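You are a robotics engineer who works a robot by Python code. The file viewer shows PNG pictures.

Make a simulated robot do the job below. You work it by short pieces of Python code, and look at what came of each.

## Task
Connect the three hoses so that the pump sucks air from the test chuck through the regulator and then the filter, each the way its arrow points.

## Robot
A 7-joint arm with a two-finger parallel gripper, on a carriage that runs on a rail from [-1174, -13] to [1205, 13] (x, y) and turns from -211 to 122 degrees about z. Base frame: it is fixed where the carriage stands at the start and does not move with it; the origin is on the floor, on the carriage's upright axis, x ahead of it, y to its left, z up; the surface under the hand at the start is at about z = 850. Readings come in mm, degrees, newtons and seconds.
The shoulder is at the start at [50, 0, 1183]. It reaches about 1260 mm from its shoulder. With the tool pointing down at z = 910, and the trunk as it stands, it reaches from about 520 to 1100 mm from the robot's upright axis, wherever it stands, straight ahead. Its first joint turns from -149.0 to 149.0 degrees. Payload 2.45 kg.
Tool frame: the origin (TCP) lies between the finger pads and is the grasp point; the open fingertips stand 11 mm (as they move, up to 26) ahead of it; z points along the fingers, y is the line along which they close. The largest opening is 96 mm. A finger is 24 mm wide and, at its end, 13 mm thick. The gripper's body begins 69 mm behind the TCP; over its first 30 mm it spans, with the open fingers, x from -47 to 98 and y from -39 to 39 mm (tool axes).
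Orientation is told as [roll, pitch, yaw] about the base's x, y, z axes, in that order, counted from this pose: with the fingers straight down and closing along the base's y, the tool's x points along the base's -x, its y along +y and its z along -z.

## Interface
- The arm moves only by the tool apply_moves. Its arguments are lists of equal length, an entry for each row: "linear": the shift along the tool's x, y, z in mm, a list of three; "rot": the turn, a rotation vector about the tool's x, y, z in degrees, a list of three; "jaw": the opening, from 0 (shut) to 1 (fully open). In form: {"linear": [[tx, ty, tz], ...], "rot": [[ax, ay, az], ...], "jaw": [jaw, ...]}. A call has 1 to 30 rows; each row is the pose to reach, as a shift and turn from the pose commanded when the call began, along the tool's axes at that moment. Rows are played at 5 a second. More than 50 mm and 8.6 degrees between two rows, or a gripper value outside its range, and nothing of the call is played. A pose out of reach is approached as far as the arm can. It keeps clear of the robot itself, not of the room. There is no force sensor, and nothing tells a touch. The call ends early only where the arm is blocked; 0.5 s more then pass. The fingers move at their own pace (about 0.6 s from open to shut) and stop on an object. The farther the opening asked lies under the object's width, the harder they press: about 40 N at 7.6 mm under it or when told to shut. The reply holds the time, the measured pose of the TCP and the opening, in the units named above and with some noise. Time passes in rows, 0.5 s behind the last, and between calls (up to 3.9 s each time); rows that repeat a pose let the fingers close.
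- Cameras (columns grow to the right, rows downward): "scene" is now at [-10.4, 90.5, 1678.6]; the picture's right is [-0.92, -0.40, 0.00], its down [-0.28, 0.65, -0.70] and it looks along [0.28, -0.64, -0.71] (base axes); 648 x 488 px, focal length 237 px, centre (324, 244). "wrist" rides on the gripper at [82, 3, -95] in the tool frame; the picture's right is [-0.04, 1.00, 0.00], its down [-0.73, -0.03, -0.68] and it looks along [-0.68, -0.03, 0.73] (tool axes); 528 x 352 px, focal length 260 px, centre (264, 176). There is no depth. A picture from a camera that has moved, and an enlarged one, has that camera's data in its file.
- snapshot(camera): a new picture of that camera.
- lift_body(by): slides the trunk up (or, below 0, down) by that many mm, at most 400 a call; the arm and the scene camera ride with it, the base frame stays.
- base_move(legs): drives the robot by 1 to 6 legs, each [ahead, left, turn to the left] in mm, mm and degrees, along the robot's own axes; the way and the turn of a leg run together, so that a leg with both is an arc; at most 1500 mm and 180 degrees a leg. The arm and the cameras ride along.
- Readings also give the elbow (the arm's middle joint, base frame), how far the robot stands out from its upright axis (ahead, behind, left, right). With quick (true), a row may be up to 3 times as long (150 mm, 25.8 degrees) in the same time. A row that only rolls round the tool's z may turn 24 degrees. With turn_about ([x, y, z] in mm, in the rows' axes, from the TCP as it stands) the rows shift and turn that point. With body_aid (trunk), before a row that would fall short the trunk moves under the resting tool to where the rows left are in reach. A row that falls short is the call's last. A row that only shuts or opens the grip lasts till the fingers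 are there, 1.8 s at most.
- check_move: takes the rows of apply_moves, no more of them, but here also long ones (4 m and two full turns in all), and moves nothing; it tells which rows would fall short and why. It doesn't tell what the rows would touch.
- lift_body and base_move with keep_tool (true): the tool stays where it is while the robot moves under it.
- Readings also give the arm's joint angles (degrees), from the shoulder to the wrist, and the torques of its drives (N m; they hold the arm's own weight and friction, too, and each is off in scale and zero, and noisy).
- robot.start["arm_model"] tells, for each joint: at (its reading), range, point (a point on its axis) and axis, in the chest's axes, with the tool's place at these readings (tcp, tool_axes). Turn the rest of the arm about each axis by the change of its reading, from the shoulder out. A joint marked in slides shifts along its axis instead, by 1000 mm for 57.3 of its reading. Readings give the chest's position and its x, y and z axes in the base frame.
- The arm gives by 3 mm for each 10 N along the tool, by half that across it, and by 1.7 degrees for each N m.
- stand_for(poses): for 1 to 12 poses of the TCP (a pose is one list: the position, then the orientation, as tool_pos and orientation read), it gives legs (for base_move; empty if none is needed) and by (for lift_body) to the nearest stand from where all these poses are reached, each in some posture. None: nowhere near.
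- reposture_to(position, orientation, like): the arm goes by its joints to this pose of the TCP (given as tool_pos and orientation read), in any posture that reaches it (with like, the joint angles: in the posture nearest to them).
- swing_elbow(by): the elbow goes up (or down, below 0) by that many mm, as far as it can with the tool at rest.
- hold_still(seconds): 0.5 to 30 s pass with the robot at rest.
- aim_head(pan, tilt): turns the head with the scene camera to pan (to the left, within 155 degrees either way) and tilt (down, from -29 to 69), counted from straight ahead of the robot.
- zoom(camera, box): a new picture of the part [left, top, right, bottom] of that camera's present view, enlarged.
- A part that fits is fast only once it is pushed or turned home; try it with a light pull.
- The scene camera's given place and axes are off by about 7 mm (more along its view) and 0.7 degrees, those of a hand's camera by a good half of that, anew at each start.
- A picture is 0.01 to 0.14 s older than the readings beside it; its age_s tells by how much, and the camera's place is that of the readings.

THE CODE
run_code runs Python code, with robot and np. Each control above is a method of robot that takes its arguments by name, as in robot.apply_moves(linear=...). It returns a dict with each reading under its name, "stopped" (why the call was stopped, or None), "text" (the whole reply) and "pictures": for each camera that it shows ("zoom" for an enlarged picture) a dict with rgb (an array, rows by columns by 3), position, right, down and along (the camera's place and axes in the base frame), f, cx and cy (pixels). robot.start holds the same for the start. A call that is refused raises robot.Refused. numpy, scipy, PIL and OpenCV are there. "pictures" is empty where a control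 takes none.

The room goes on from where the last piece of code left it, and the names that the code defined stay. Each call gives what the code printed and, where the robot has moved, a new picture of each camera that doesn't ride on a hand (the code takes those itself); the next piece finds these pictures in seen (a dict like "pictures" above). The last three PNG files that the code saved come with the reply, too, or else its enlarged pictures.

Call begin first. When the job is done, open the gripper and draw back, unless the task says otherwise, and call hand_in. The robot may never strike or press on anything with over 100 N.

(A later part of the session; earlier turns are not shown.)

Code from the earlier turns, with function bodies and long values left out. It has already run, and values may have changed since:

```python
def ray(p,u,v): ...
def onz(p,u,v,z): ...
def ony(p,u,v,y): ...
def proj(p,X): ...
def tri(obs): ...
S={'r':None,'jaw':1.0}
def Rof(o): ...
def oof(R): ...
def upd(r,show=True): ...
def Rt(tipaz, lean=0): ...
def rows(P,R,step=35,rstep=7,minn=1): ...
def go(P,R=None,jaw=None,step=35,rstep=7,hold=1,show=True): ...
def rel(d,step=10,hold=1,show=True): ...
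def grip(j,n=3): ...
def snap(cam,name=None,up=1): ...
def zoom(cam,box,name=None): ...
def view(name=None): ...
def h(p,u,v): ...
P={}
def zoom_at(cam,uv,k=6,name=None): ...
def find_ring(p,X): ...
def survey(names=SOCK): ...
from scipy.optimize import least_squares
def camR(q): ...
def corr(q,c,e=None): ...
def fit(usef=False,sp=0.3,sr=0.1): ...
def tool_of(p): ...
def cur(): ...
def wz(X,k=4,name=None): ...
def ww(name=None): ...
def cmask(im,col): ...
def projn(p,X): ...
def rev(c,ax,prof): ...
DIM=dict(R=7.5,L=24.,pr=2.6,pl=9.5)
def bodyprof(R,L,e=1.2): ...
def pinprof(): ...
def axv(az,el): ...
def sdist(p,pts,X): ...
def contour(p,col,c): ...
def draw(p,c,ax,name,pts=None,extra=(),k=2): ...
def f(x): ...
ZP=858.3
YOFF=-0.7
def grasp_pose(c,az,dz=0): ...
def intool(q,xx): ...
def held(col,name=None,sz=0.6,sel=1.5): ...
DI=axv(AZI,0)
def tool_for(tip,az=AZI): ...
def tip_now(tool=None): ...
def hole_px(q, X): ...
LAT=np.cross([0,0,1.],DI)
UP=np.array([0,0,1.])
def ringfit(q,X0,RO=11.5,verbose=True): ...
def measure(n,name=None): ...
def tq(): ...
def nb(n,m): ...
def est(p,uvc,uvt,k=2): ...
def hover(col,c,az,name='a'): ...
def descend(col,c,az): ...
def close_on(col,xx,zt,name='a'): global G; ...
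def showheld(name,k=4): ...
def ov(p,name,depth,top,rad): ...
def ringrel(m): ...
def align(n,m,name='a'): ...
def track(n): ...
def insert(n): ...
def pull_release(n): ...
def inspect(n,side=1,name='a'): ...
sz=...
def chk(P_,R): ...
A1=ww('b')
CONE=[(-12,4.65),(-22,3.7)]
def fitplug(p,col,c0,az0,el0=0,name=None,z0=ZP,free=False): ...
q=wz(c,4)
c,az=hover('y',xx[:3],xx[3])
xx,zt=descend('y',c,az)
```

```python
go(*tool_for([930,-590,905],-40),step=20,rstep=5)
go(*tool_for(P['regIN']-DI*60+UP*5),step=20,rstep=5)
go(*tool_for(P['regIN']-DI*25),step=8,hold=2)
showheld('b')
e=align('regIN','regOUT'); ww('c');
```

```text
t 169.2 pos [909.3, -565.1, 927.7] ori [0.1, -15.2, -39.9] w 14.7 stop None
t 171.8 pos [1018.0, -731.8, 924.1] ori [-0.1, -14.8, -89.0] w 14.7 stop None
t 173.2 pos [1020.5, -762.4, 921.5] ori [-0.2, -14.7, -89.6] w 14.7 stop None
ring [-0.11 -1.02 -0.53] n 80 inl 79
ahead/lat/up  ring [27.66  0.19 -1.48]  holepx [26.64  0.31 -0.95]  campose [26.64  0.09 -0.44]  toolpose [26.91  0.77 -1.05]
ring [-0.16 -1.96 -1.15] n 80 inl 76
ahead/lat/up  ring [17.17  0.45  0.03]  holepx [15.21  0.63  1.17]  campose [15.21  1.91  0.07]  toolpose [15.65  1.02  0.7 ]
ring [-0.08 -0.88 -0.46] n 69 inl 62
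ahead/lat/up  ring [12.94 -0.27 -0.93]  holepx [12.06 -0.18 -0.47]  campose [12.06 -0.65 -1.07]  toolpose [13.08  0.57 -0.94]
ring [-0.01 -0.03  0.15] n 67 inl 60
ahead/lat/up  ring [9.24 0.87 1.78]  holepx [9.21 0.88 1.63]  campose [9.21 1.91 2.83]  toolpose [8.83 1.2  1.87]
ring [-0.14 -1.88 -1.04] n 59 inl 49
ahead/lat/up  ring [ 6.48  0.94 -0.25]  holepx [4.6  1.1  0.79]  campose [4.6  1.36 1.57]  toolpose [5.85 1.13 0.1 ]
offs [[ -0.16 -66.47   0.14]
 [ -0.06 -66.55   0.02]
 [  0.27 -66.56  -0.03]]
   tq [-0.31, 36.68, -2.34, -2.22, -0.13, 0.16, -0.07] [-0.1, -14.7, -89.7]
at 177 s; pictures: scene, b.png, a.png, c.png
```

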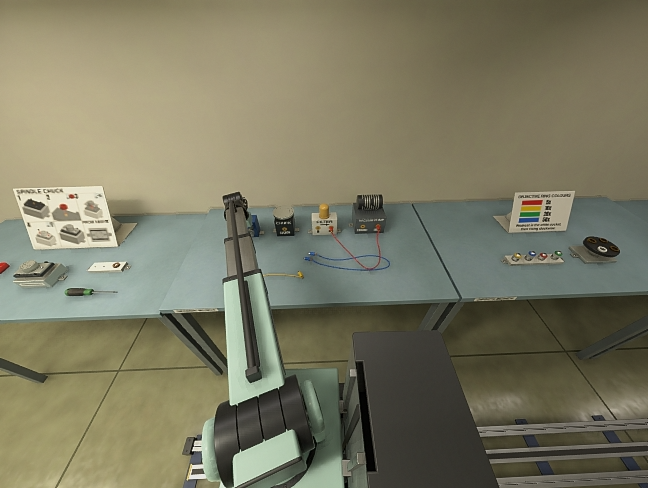

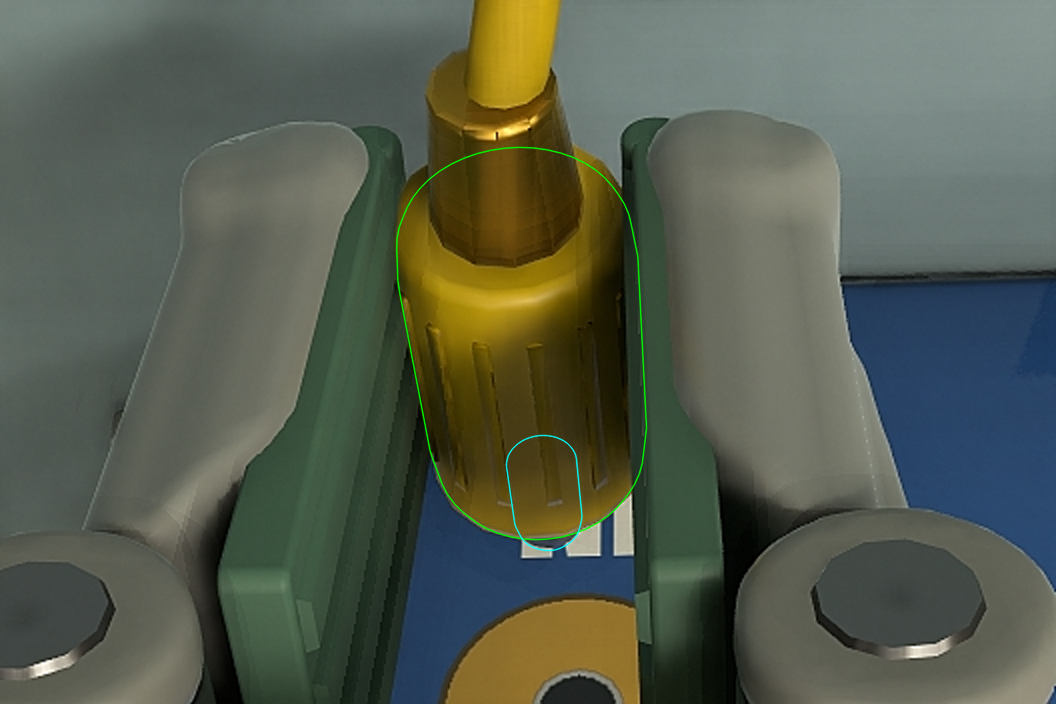

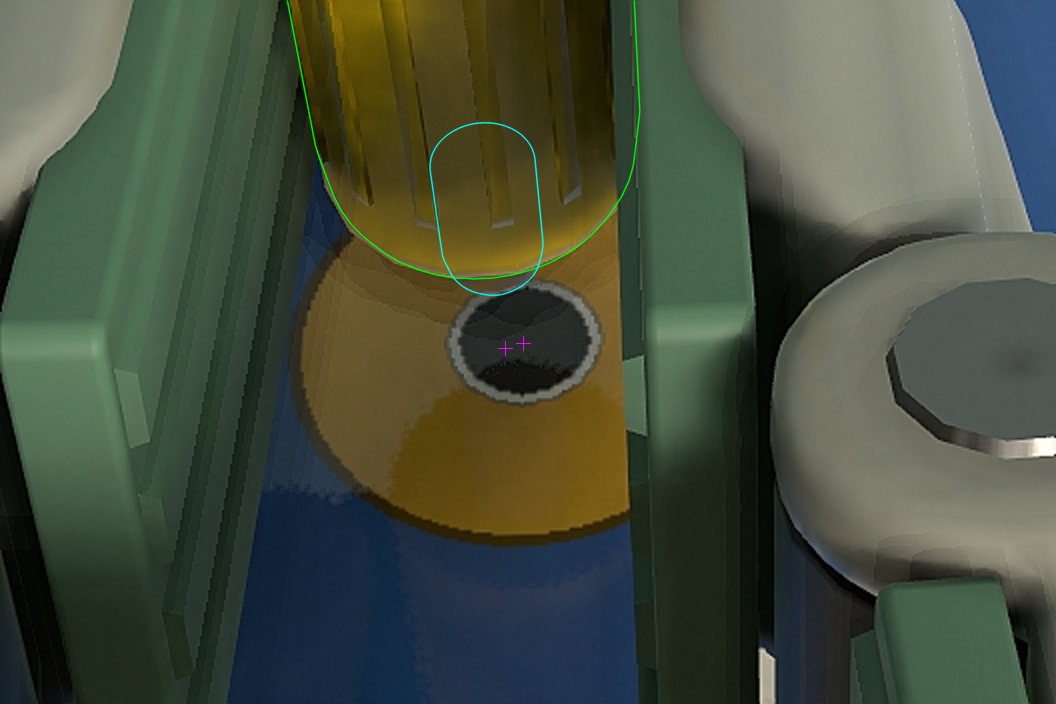

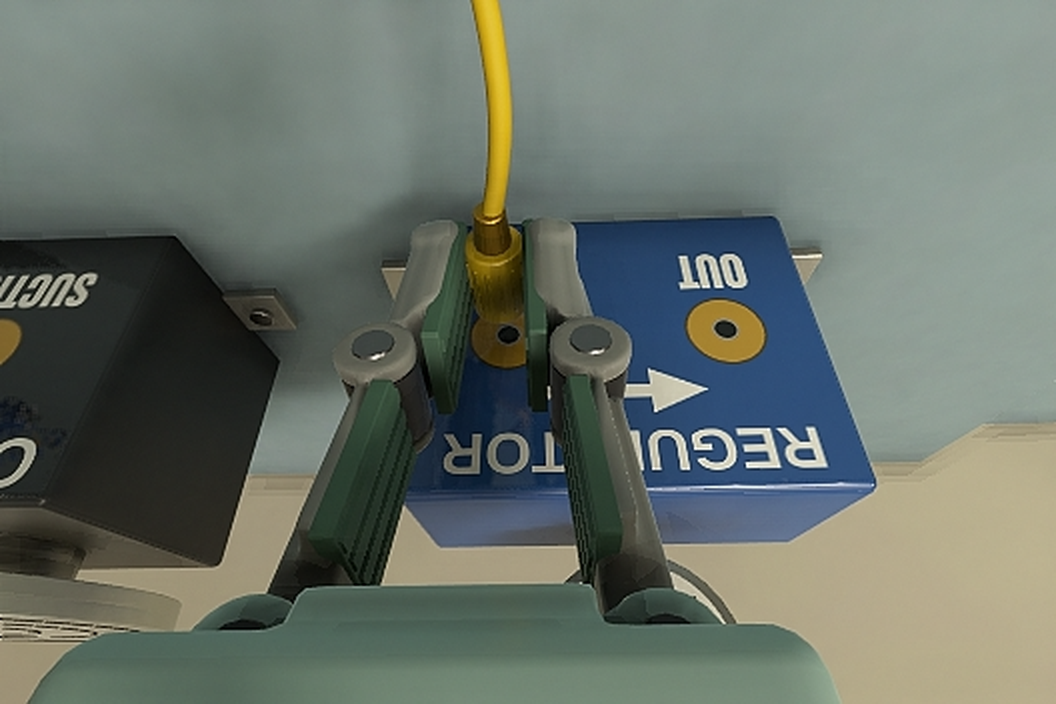

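```python
BI=np.array([0,-0.35,-0.3])
def insert(n):
    e,t=track(n)
    for i,s_ in enumerate((4,2.5,2,2,2)):
        d=e-BI
        if i>=2 and np.hypot(d[1],d[2])<0.6: break
        rel(DI*(d[0]-s_)+LAT*d[1]*.8+UP*d[2]*.8,step=2,hold=2,show=False); e,t=track(n)
    for i in range(15):
        k=.5 if t<0.5 else 0; d=e-BI
        rel(DI*2+LAT*d[1]*k+UP*d[2]*k,step=1,hold=2,show=False); e,t=track(n)
        if t>3.1 or S['r']['stopped']: break
    return e,t
e,t=insert('regIN'); showheld('a');
```

```text
e [ 6.14  0.95 -0.19] j6 0.16 j1,j2,j3,j5 -0.31 36.68 -2.34 -0.13 ori [-0.1, -14.7, -89.7]
   e [ 5.28 -1.36 -0.21] j6 0.12 j1,j2,j3,j5 -0.72 35.83 -1.89 -0.18 ori [-0.1, -14.8, -89.6]
   e [ 2.04 -0.63  0.15] j6 0.17 j1,j2,j3,j5 -0.2 36.62 -2.23 -0.07 ori [-0.1, -14.8, -89.6]
   e [ 0.49 -0.21 -0.35] j6 0.26 j1,j2,j3,j5 -0.6 35.58 -1.28 0.06 ori [-0.2, -14.8, -89.6]
   e [-0.66 -0.29 -0.39] j6 0.75 j1,j2,j3,j5 -3.12 38.22 0.69 0.69 ori [-0.3, -14.6, -89.8]
   e [-1.97 -0.27 -0.3 ] j6 1.02 j1,j2,j3,j5 -1.76 36.48 1.49 0.35 ori [-0.3, -14.6, -89.7]
   e [-2.78 -0.23 -0.33] j6 1.22 j1,j2,j3,j5 -1.35 36.85 2.12 0.08 ori [-0.3, -14.5, -89.7]
   e [-3.85 -0.22 -0.5 ] j6 1.84 j1,j2,j3,j5 0.0 41.31 5.1 -0.14 ori [-0.3, -14.1, -89.7]
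   e [-4.32 -0.22 -0.51] j6 2.02 j1,j2,j3,j5 -0.03 39.63 5.55 -0.33 ori [-0.3, -14.1, -89.7]
   e [-7.36 -0.21 -0.55] j6 1.92 j1,j2,j3,j5 -0.33 40.93 4.89 -0.24 ori [-0.3, -14.1, -89.7]
   e [-8.73 -0.27 -0.57] j6 2.06 j1,j2,j3,j5 -0.09 42.37 6.26 -0.14 ori [-0.3, -14.0, -89.7]
   e [-8.72 -0.24 -0.52] j6 2.96 j1,j2,j3,j5 0.81 44.11 9.39 -0.65 ori [-0.4, -13.7, -89.8]
   e [-8.92 -0.3  -0.45] j6 3.88 j1,j2,j3,j5 0.54 46.72 12.83 -0.63 ori [-0.4, -13.4, -89.7]
at 188 s; pictures: scene, a.png
```

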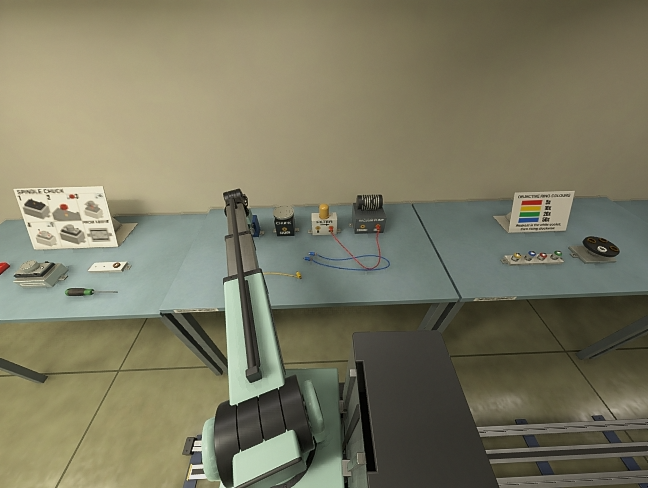

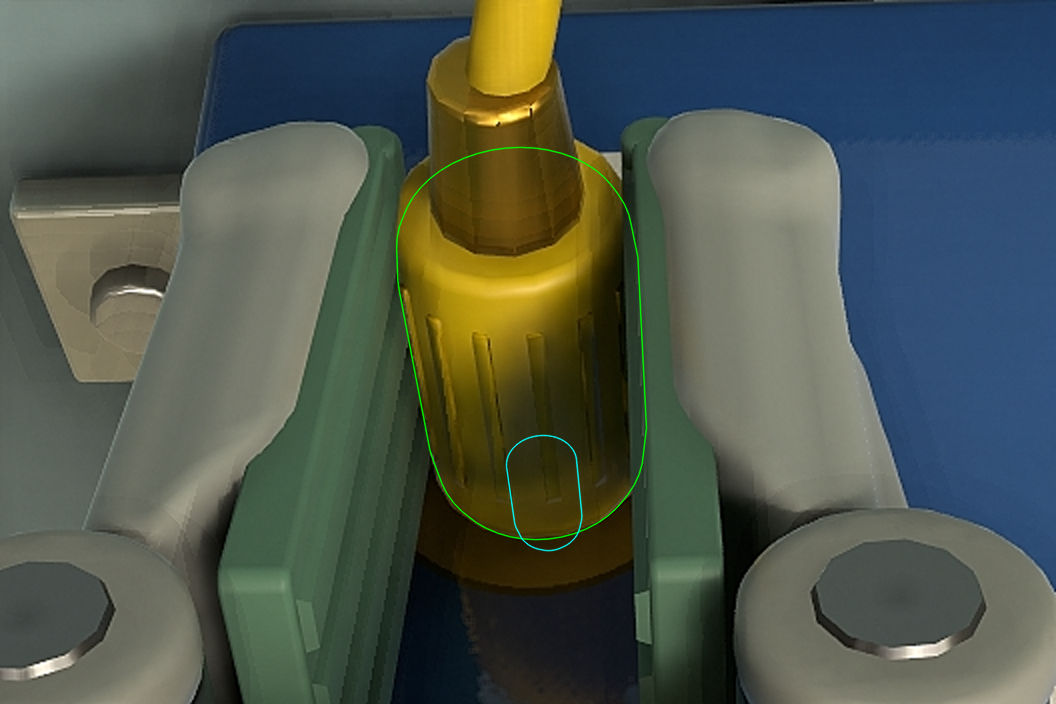

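```python
if pull_release('regIN'):
    inspect('regIN')
    go([1100,-690,1050],Rt(-90,0),hold=2)
    sz=zoom('scene',[230,180,400,320],'c')
    go([850,-600,1020],Rt(-90,-10),hold=2)
    A1=ww('b')
```

```text
e [-8.91 -0.3  -0.46] j6 3.88 j1,j2,j3,j5 0.54 46.72 12.83 -0.63 ori [-0.4, -13.4, -89.7]
   e [-8.78 -0.26 -0.73] j6 0.04 j1,j2,j3,j5 -3.37 34.2 -2.78 0.88 ori [-0.2, -15.0, -89.7]
   e [-8.52 -0.21 -0.79] j6 -0.72 j1,j2,j3,j5 -4.23 32.38 -5.75 1.25 ori [-0.3, -15.2, -89.7]
holds True
   e [-8.43 -0.18 -0.72] j6 0.4 j1,j2,j3,j5 -1.08 35.12 -0.13 0.11 ori [-0.1, -14.8, -89.5]
t 193.5 pos [1022.4, -800.1, 918.7] ori [-0.1, -14.8, -89.5] w 29.3 stop None
   tq [-0.78, 36.77, -2.25, -2.28, -0.11, 0.1, -0.03] [-0.1, -14.8, -89.5]
t 195.4 pos [1021.5, -785.8, 966.9] ori [-0.1, -14.8, -89.5] w 29.3 stop None
t 198.2 pos [1075.9, -755.8, 960.0] ori [0.2, -5.2, -164.3] w 76.8 stop None
t 201.0 pos [1098.5, -690.2, 1052.0] ori [0.2, -0.1, -89.8] w 76.8 stop None
t 203.2 pos [848.1, -600.4, 1019.7] ori [0.2, 9.7, -90.0] w 76.8 stop None
at 203 s; pictures: scene, a.png, c.png, b.png
```

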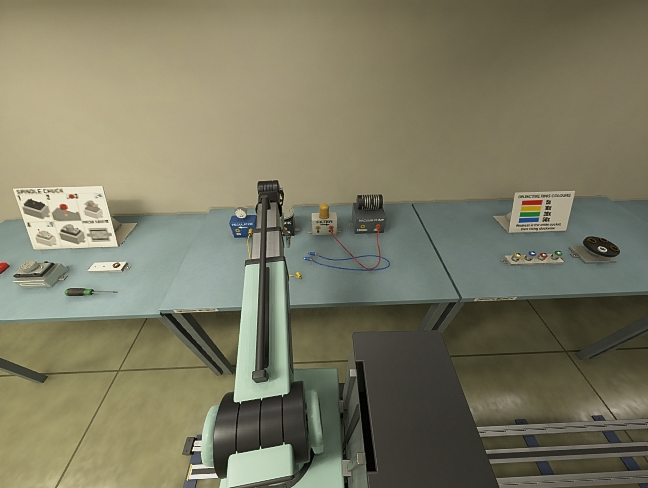

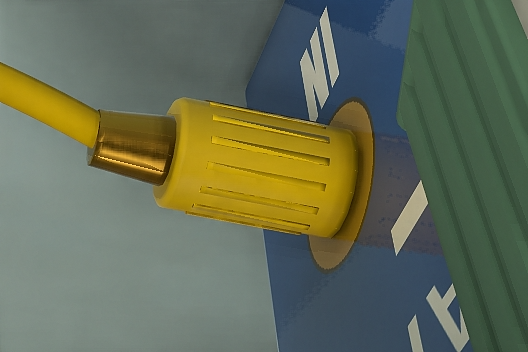

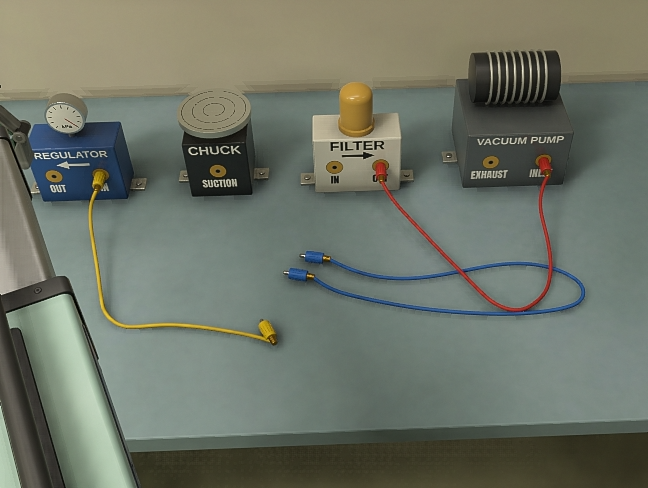

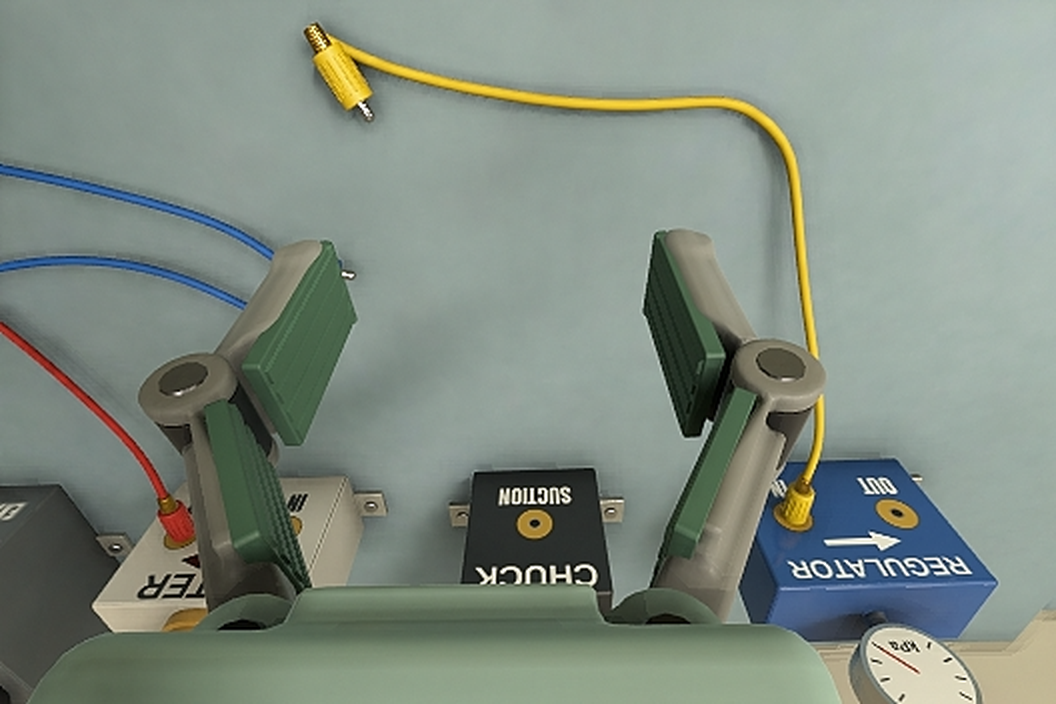

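```python
c,az=est(A1,(342,79),(369,119)); print(c,az)
go(np.r_[c[:2]-axv(az,0)[:2]*30,935],Rt(az,0),jaw=28/96,hold=2)
q=wz(c,3); xx=fitplug(q,'y',c,az,name='a'); Q1=q
A2=ww('b')
```

```text
[ 773.54 -564.51  858.3 ] -62.43705122593433
t 204.7 pos [757.7, -536.3, 936.9] ori [0.1, 0.2, -62.2] w 28.1 stop None
plug [ 773.52 -563.88  858.3   -64.13    0.  ] inl 0.81 med 0.74
at 205 s; pictures: scene, a.png, b.png
```

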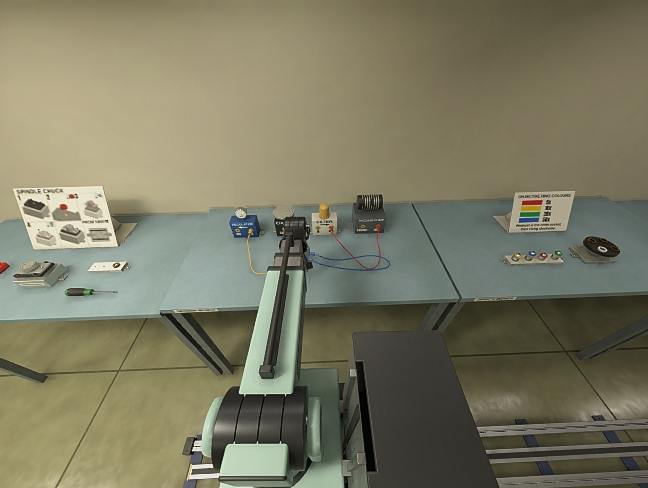

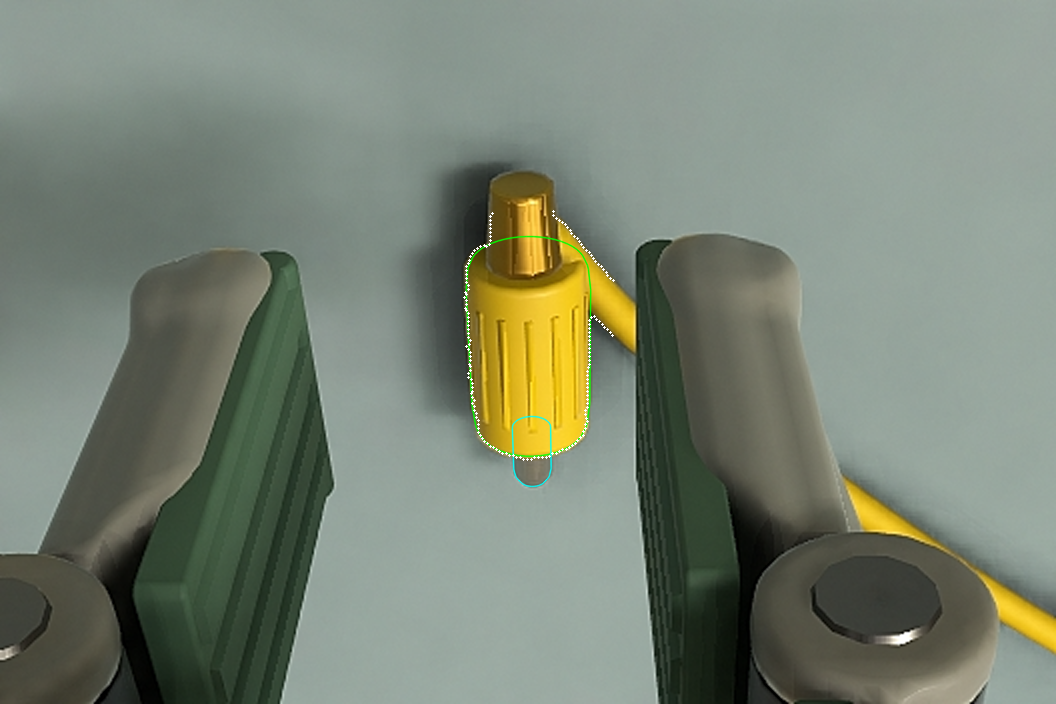

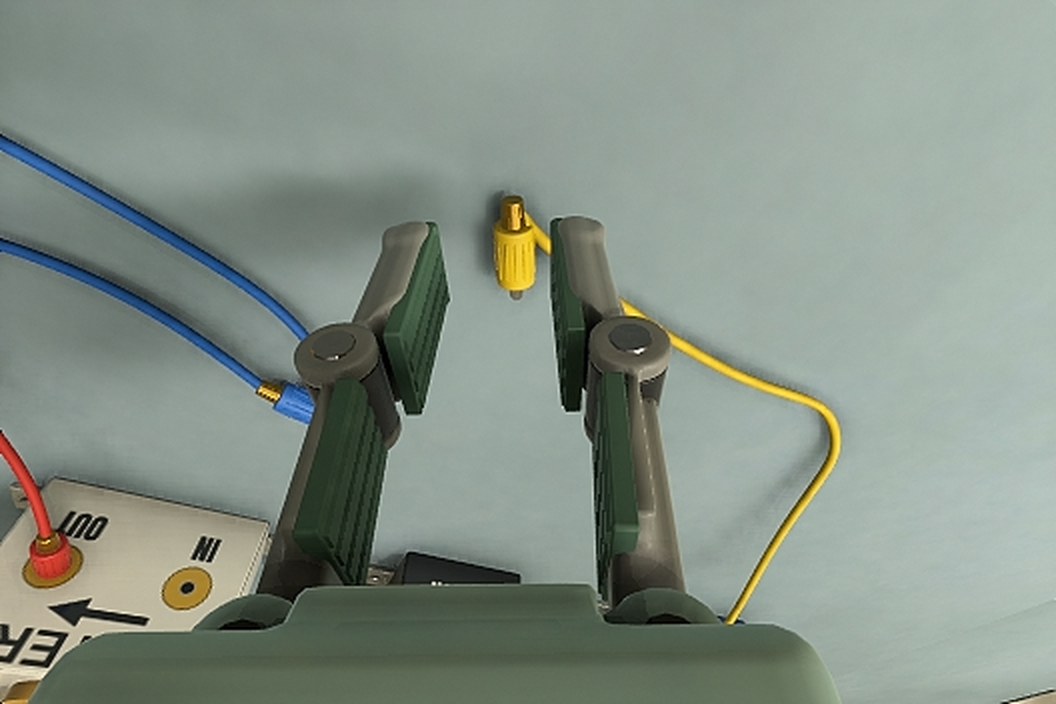

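```python
c,az=xx[:3],xx[3]; a=axv(az,0); R=Rt(az,0)
T=np.r_[c[:2],878.3]+a*(13.8+12)-R[:,1]*YOFF
go(T+[0,0,25],R,jaw=16/96,hold=2,step=15)
q=wz(c,3); xx=fitplug(q,'y',c,az,name='a'); c=xx[:3]
T=np.r_[c[:2],878.3]+a*(13.8+12)-R[:,1]*YOFF
d=T-q['tool'][0]; rel(d+[0,0,14],step=5,hold=2)
q=wz(c,3); xx=fitplug(q,'y',c,az); c=xx[:3]; print('in tool',intool(q,xx))
T=np.r_[c[:2],878.3]+a*(13.8+12)-R[:,1]*YOFF
d=T-q['tool'][0]; rel(d,step=3,hold=2); tq()
q=wz(c+a*10,3); xx=fitplug(q,'y',c,az,name='b'); print('in tool',intool(q,xx))
```

```text
t 206.2 pos [785.2, -588.2, 904.7] ori [0.1, -0.2, -64.1] w 16.0 stop None
plug [ 774.65 -564.56  858.3   -63.91    0.  ] inl 0.77 med 0.66
t 207.3 pos [786.2, -587.3, 891.2] ori [0.1, -0.3, -64.1] w 16.0 stop None
plug [ 774.16 -564.33  858.3   -63.94    0.  ] inl 0.73 med 0.77
in tool (array([25.95, -1.1 , 32.83]), array([-1.  ,  0.  ,  0.01]))
t 208.8 pos [787.0, -587.2, 879.1] ori [0.1, -0.3, -64.1] w 16.0 stop None
   tq [-0.65, 26.15, -4.17, -4.62, 0.04, -0.13, -0.05] [0.1, -0.3, -64.1]
plug [ 773.66 -565.15  858.3   -63.61    0.  ] inl 0.7 med 0.78
in tool (array([26.53, -0.82, 20.52]), array([-1.  ,  0.01,  0.  ]))
at 209 s; pictures: scene, a.png, b.png
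```

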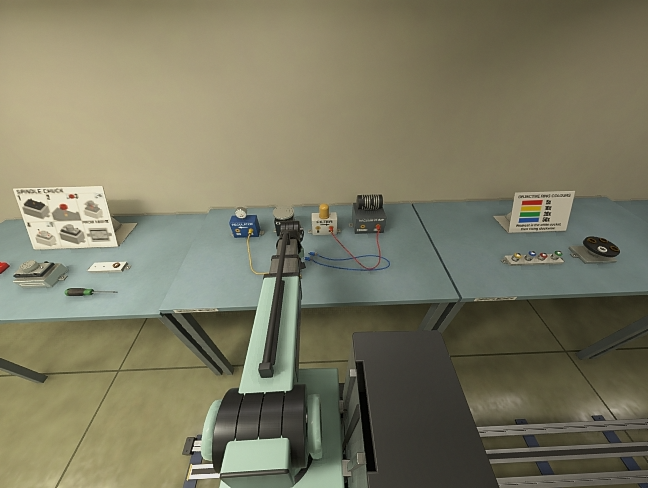

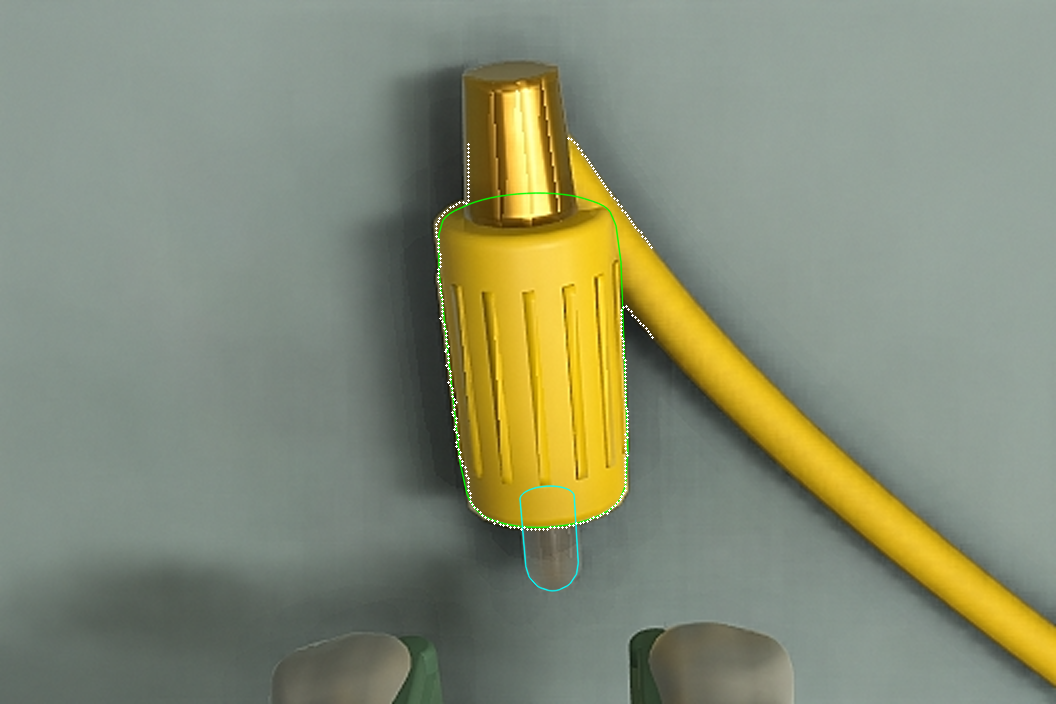

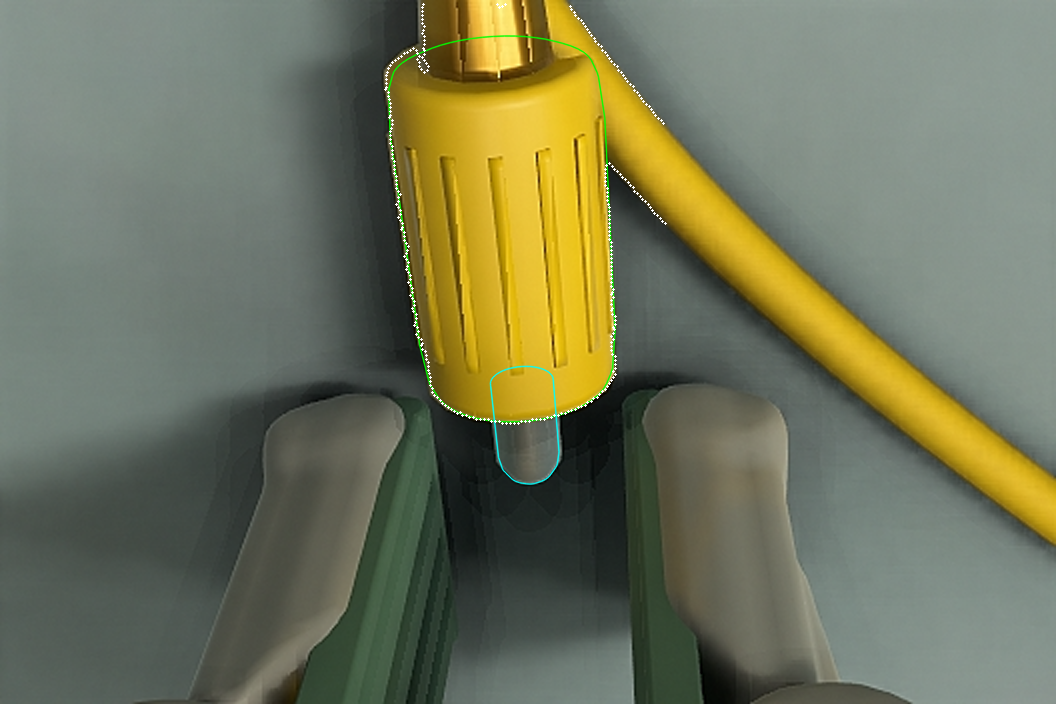

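```python
grip(9/96,3); grip(3.0/96,4)
q=wz(c+a*10,3,'a')
piv=[26.5+22,-0.8,20.5]
n=14
L=[[0,0,-1.5]]+[[0,0,-1.5]]*n+[[0,0,0]]*2; A=[[0,0,0]]+[[0,0,70*(i+1)/n] for i in range(n)]+[[0,0,70]]*2
if S['r']['gripper_width']>3.6:
    upd(robot.apply_moves(linear=L,rot=A,jaw=[S['jaw']]*len(L),turn_about=piv))
ww('b');
```

```text
t 209.8 pos [787.0, -587.2, 879.1] ori [0.1, -0.3, -64.1] w 8.2 stop None
t 211.4 pos [787.0, -587.2, 879.0] ori [0.1, -0.3, -64.1] w 5.6 stop None
t 215.0 pos [730.4, -579.0, 878.4] ori [0.2, 0.0, -134.4] w 5.6 stop None
at 215 s; pictures: scene, a.png, b.png
```

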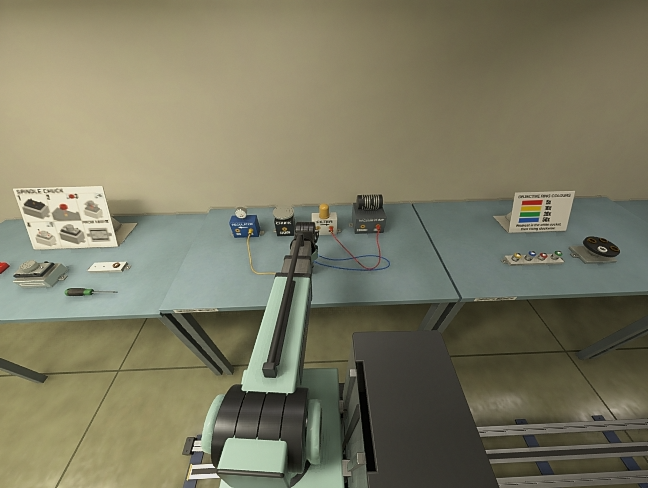

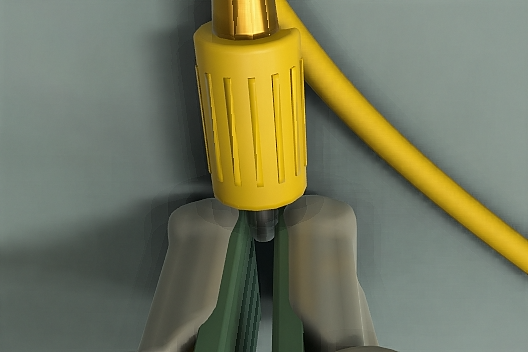

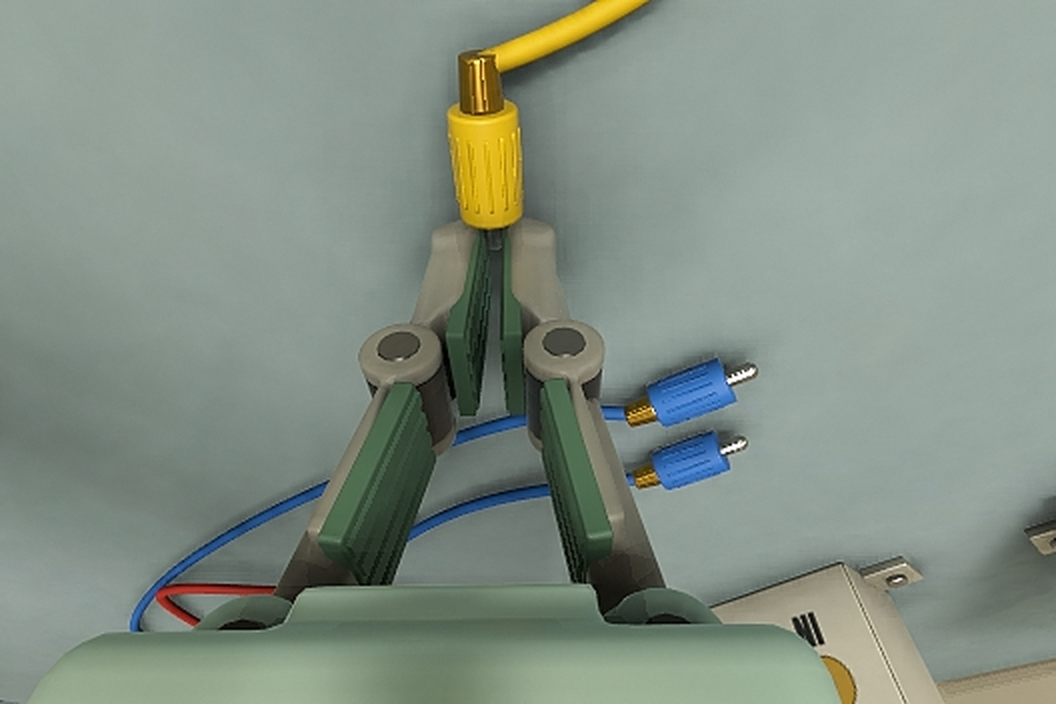

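```python
grip(24/96,4); rel([0,0,35],step=8,hold=1)
tp,tR=cur(); az=-134.4; c=np.r_[tp[:2]-axv(az,0)[:2]*26.5,ZP]
q=wz(c,3); xx=fitplug(q,'y',c,az,name='c'); c,az=xx[:3],xx[3]
go(*grasp_pose(c,az,25),jaw=28/96,hold=2,step=15)
q=wz(c,4); xx=fitplug(q,'y',c,az,name='a'); c,az=xx[:3],xx[3]; print(S['r']['joint angles'])
```

```text
t 216.4 pos [730.5, -579.6, 878.7] ori [0.2, 0.0, -134.4] w 24.0 stop None
t 217.9 pos [730.6, -579.9, 914.3] ori [0.2, 0.0, -134.4] w 24.0 stop None
plug [ 739.57 -561.59  858.3  -148.86    0.  ] inl 0.31 med 7.78
t 219.0 pos [747.6, -558.7, 906.0] ori [0.1, -15.1, -148.6] w 28.0 stop None
plug [ 736.51 -563.33  858.3  -150.17    0.  ] inl 0.39 med 4.52
[86.9, 82.8, 2.1, 2.6, -13.6, -75.8, 63.5]
at 219 s; pictures: scene, c.png, a.png
```

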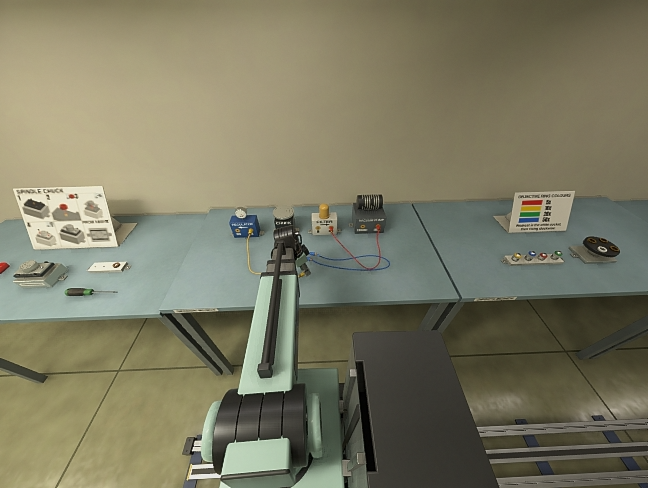

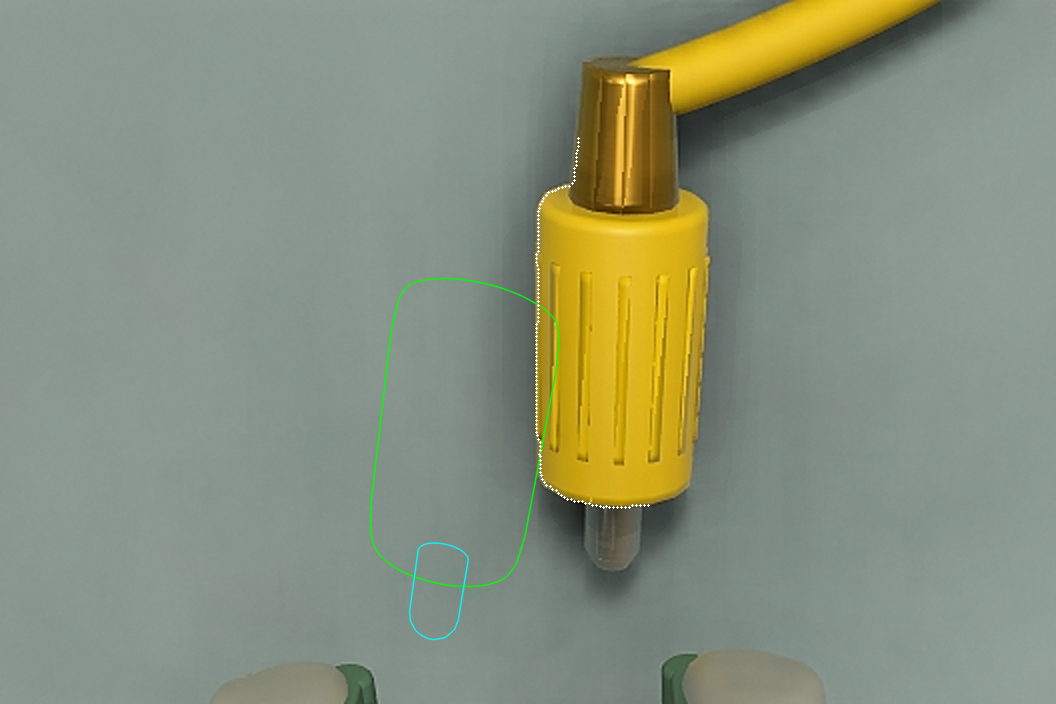

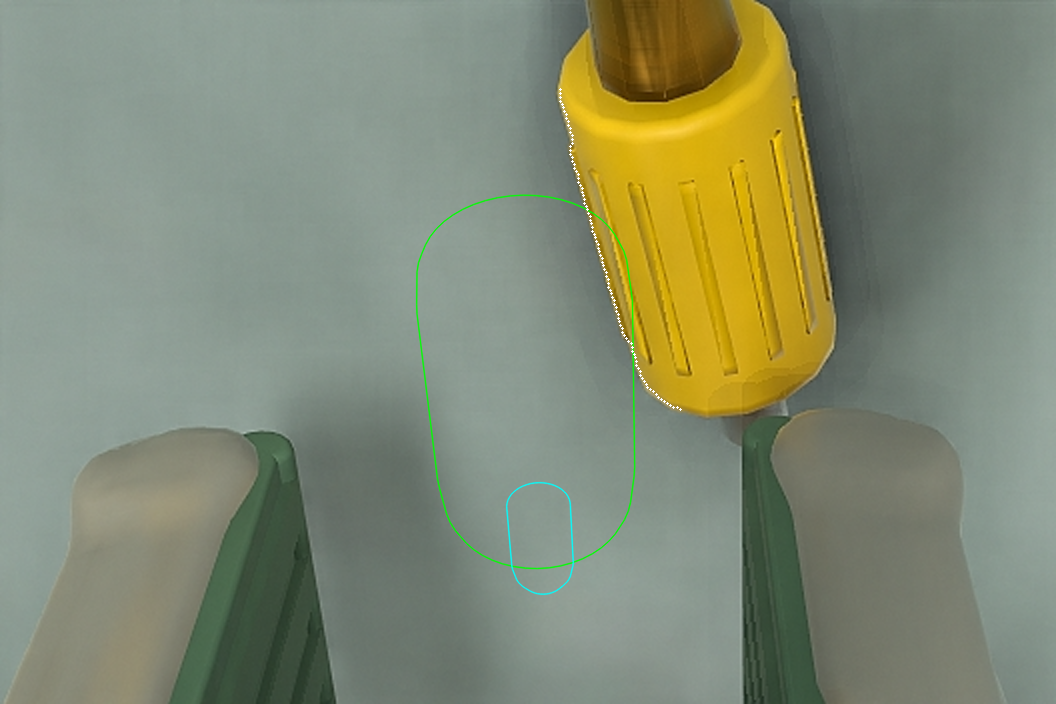

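```python
c,_=est(q,(700,205),(755,435)); az=-137; print(c,_)
go(*grasp_pose(c,az,28),hold=2,step=15)
q=wz(c,4); xx=fitplug(q,'y',c,az); xx=fitplug(q,'y',xx[:3],xx[3]); c,az=xx[:3],xx[3]
go(*grasp_pose(c,az,25),hold=2,step=15)
q=wz(c,4); xx=fitplug(q,'y',c,az,name='a'); c,az=xx[:3],xx[3]; ww('b');
```

```text
[ 756.56 -565.93  858.3 ] -137.9732920743138
t 219.9 pos [763.3, -559.6, 906.4] ori [0.0, -15.2, -137.1] w 28.0 stop None
plug [ 756.38 -567.39  858.3  -138.65    0.  ] inl 0.8 med 0.82
plug [ 756.38 -567.4   858.3  -138.73    0.  ] inl 0.8 med 0.82
t 220.5 pos [762.9, -560.5, 902.9] ori [-0.3, -15.0, -138.4] w 28.0 stop None
plug [ 755.96 -567.27  858.3  -138.86    0.  ] inl 0.82 med 0.93
at 221 s; pictures: scene, a.png, b.png
```

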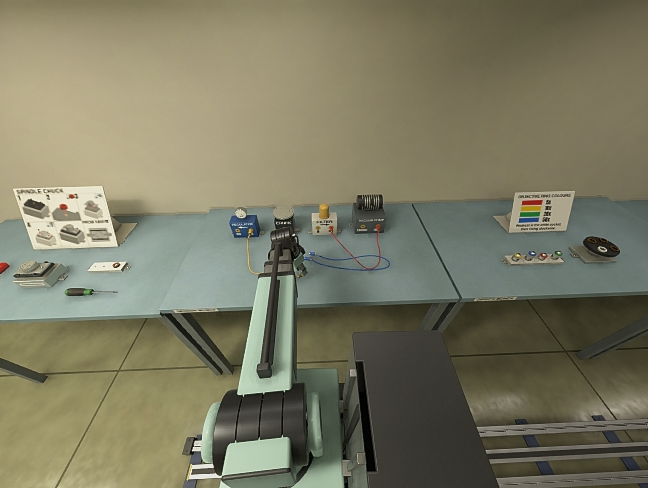

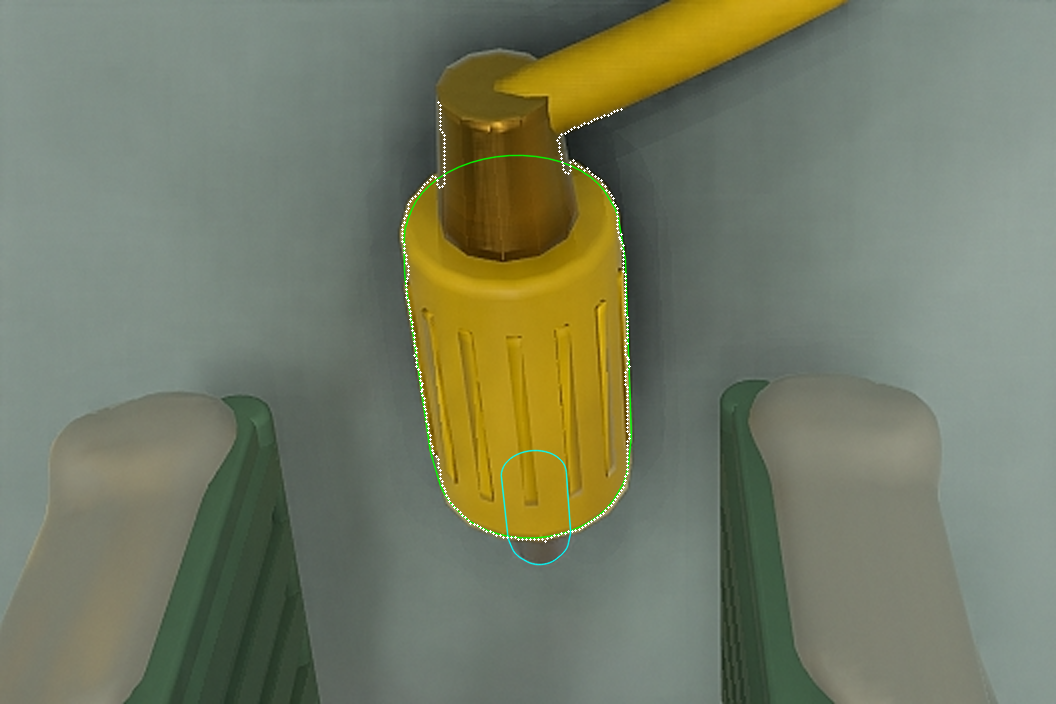

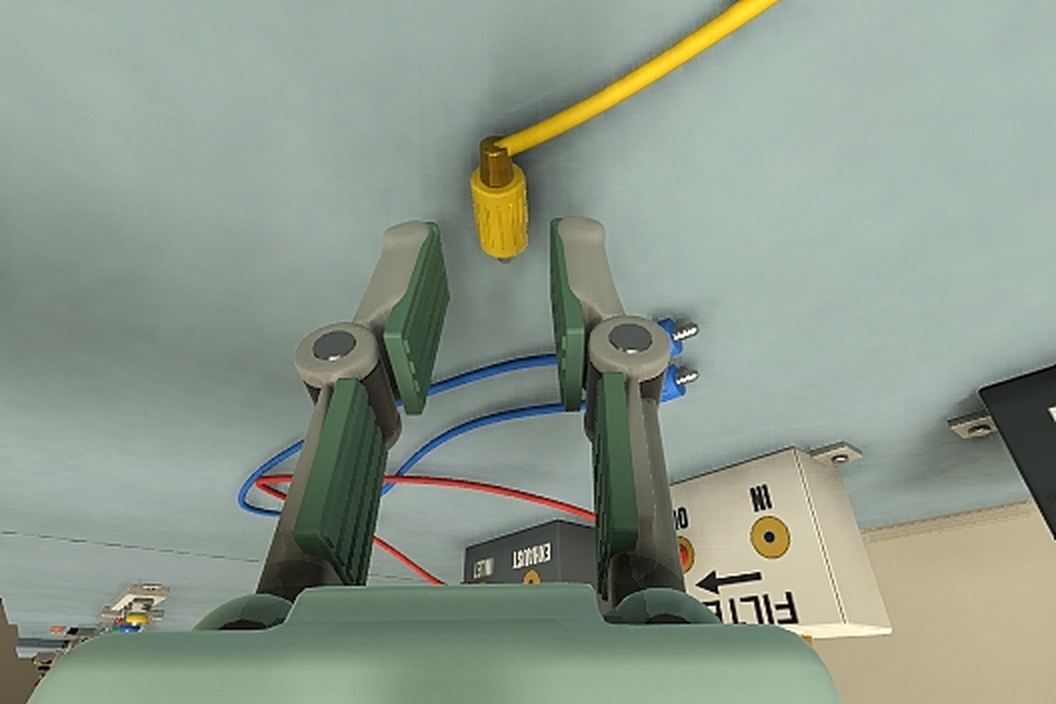

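```python
xx,zt=descend('y',c,az); close_on('y',xx,zt)
rel([0,0,30],step=6,hold=2); showheld('b');
```

```text
plug [ 755.98 -567.24  858.3  -138.86    0.  ] inl 0.88 med 0.9
t 221.4 pos [764.5, -559.6, 889.6] ori [-0.3, -15.0, -138.4] w 28.0 stop None
plug [ 756.08 -566.27  858.3  -138.55    0.  ] inl 0.76 med 0.81
t 222.5 pos [763.1, -561.5, 881.4] ori [-0.3, -15.0, -138.5] w 28.0 stop None
plug [ 756.14 -566.45  858.3  -138.48    0.  ] inl 0.79 med 0.98
zs [879.56 879.6  878.58 877.4 ] dz 0.016394884027931766
t 223.7 pos [763.3, -560.8, 877.6] ori [-0.3, -15.0, -138.5] w 28.0 stop None
zs [879.57 879.62 878.59 877.42 878.15 877.6 ]
   tq [-1.01, 23.98, -5.23, -5.77, -0.31, 0.05, -0.04] [-0.3, -15.0, -138.5]
plug [ 756.33 -566.41  858.11 -138.68    0.  ] inl 0.81 med 0.99
open, in tool (array([-3.3 ,  0.26, 21.58]), array([-0.97, -0.  ,  0.25]))
t 224.4 pos [763.4, -560.8, 877.7] ori [-0.3, -15.0, -138.5] w 18.9 stop None
t 225.8 pos [763.3, -560.8, 877.6] ori [-0.3, -15.0, -138.5] w 14.9 stop None
plug [ 755.22 -565.94  858.11 -139.5     0.  ] inl 0.5 med 1.93
closed, in tool (array([-3.8 , -0.85, 21.72]), array([-0.97, -0.02,  0.25]))
G (array([-3.8 , -0.8 , 21.72]), array([-0.97,  0.  ,  0.25]))
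t 227.3 pos [763.7, -560.6, 908.4] ori [-0.3, -14.9, -138.5] w 14.9 stop None
at 227 s; pictures: scene, a.png, b.png
```

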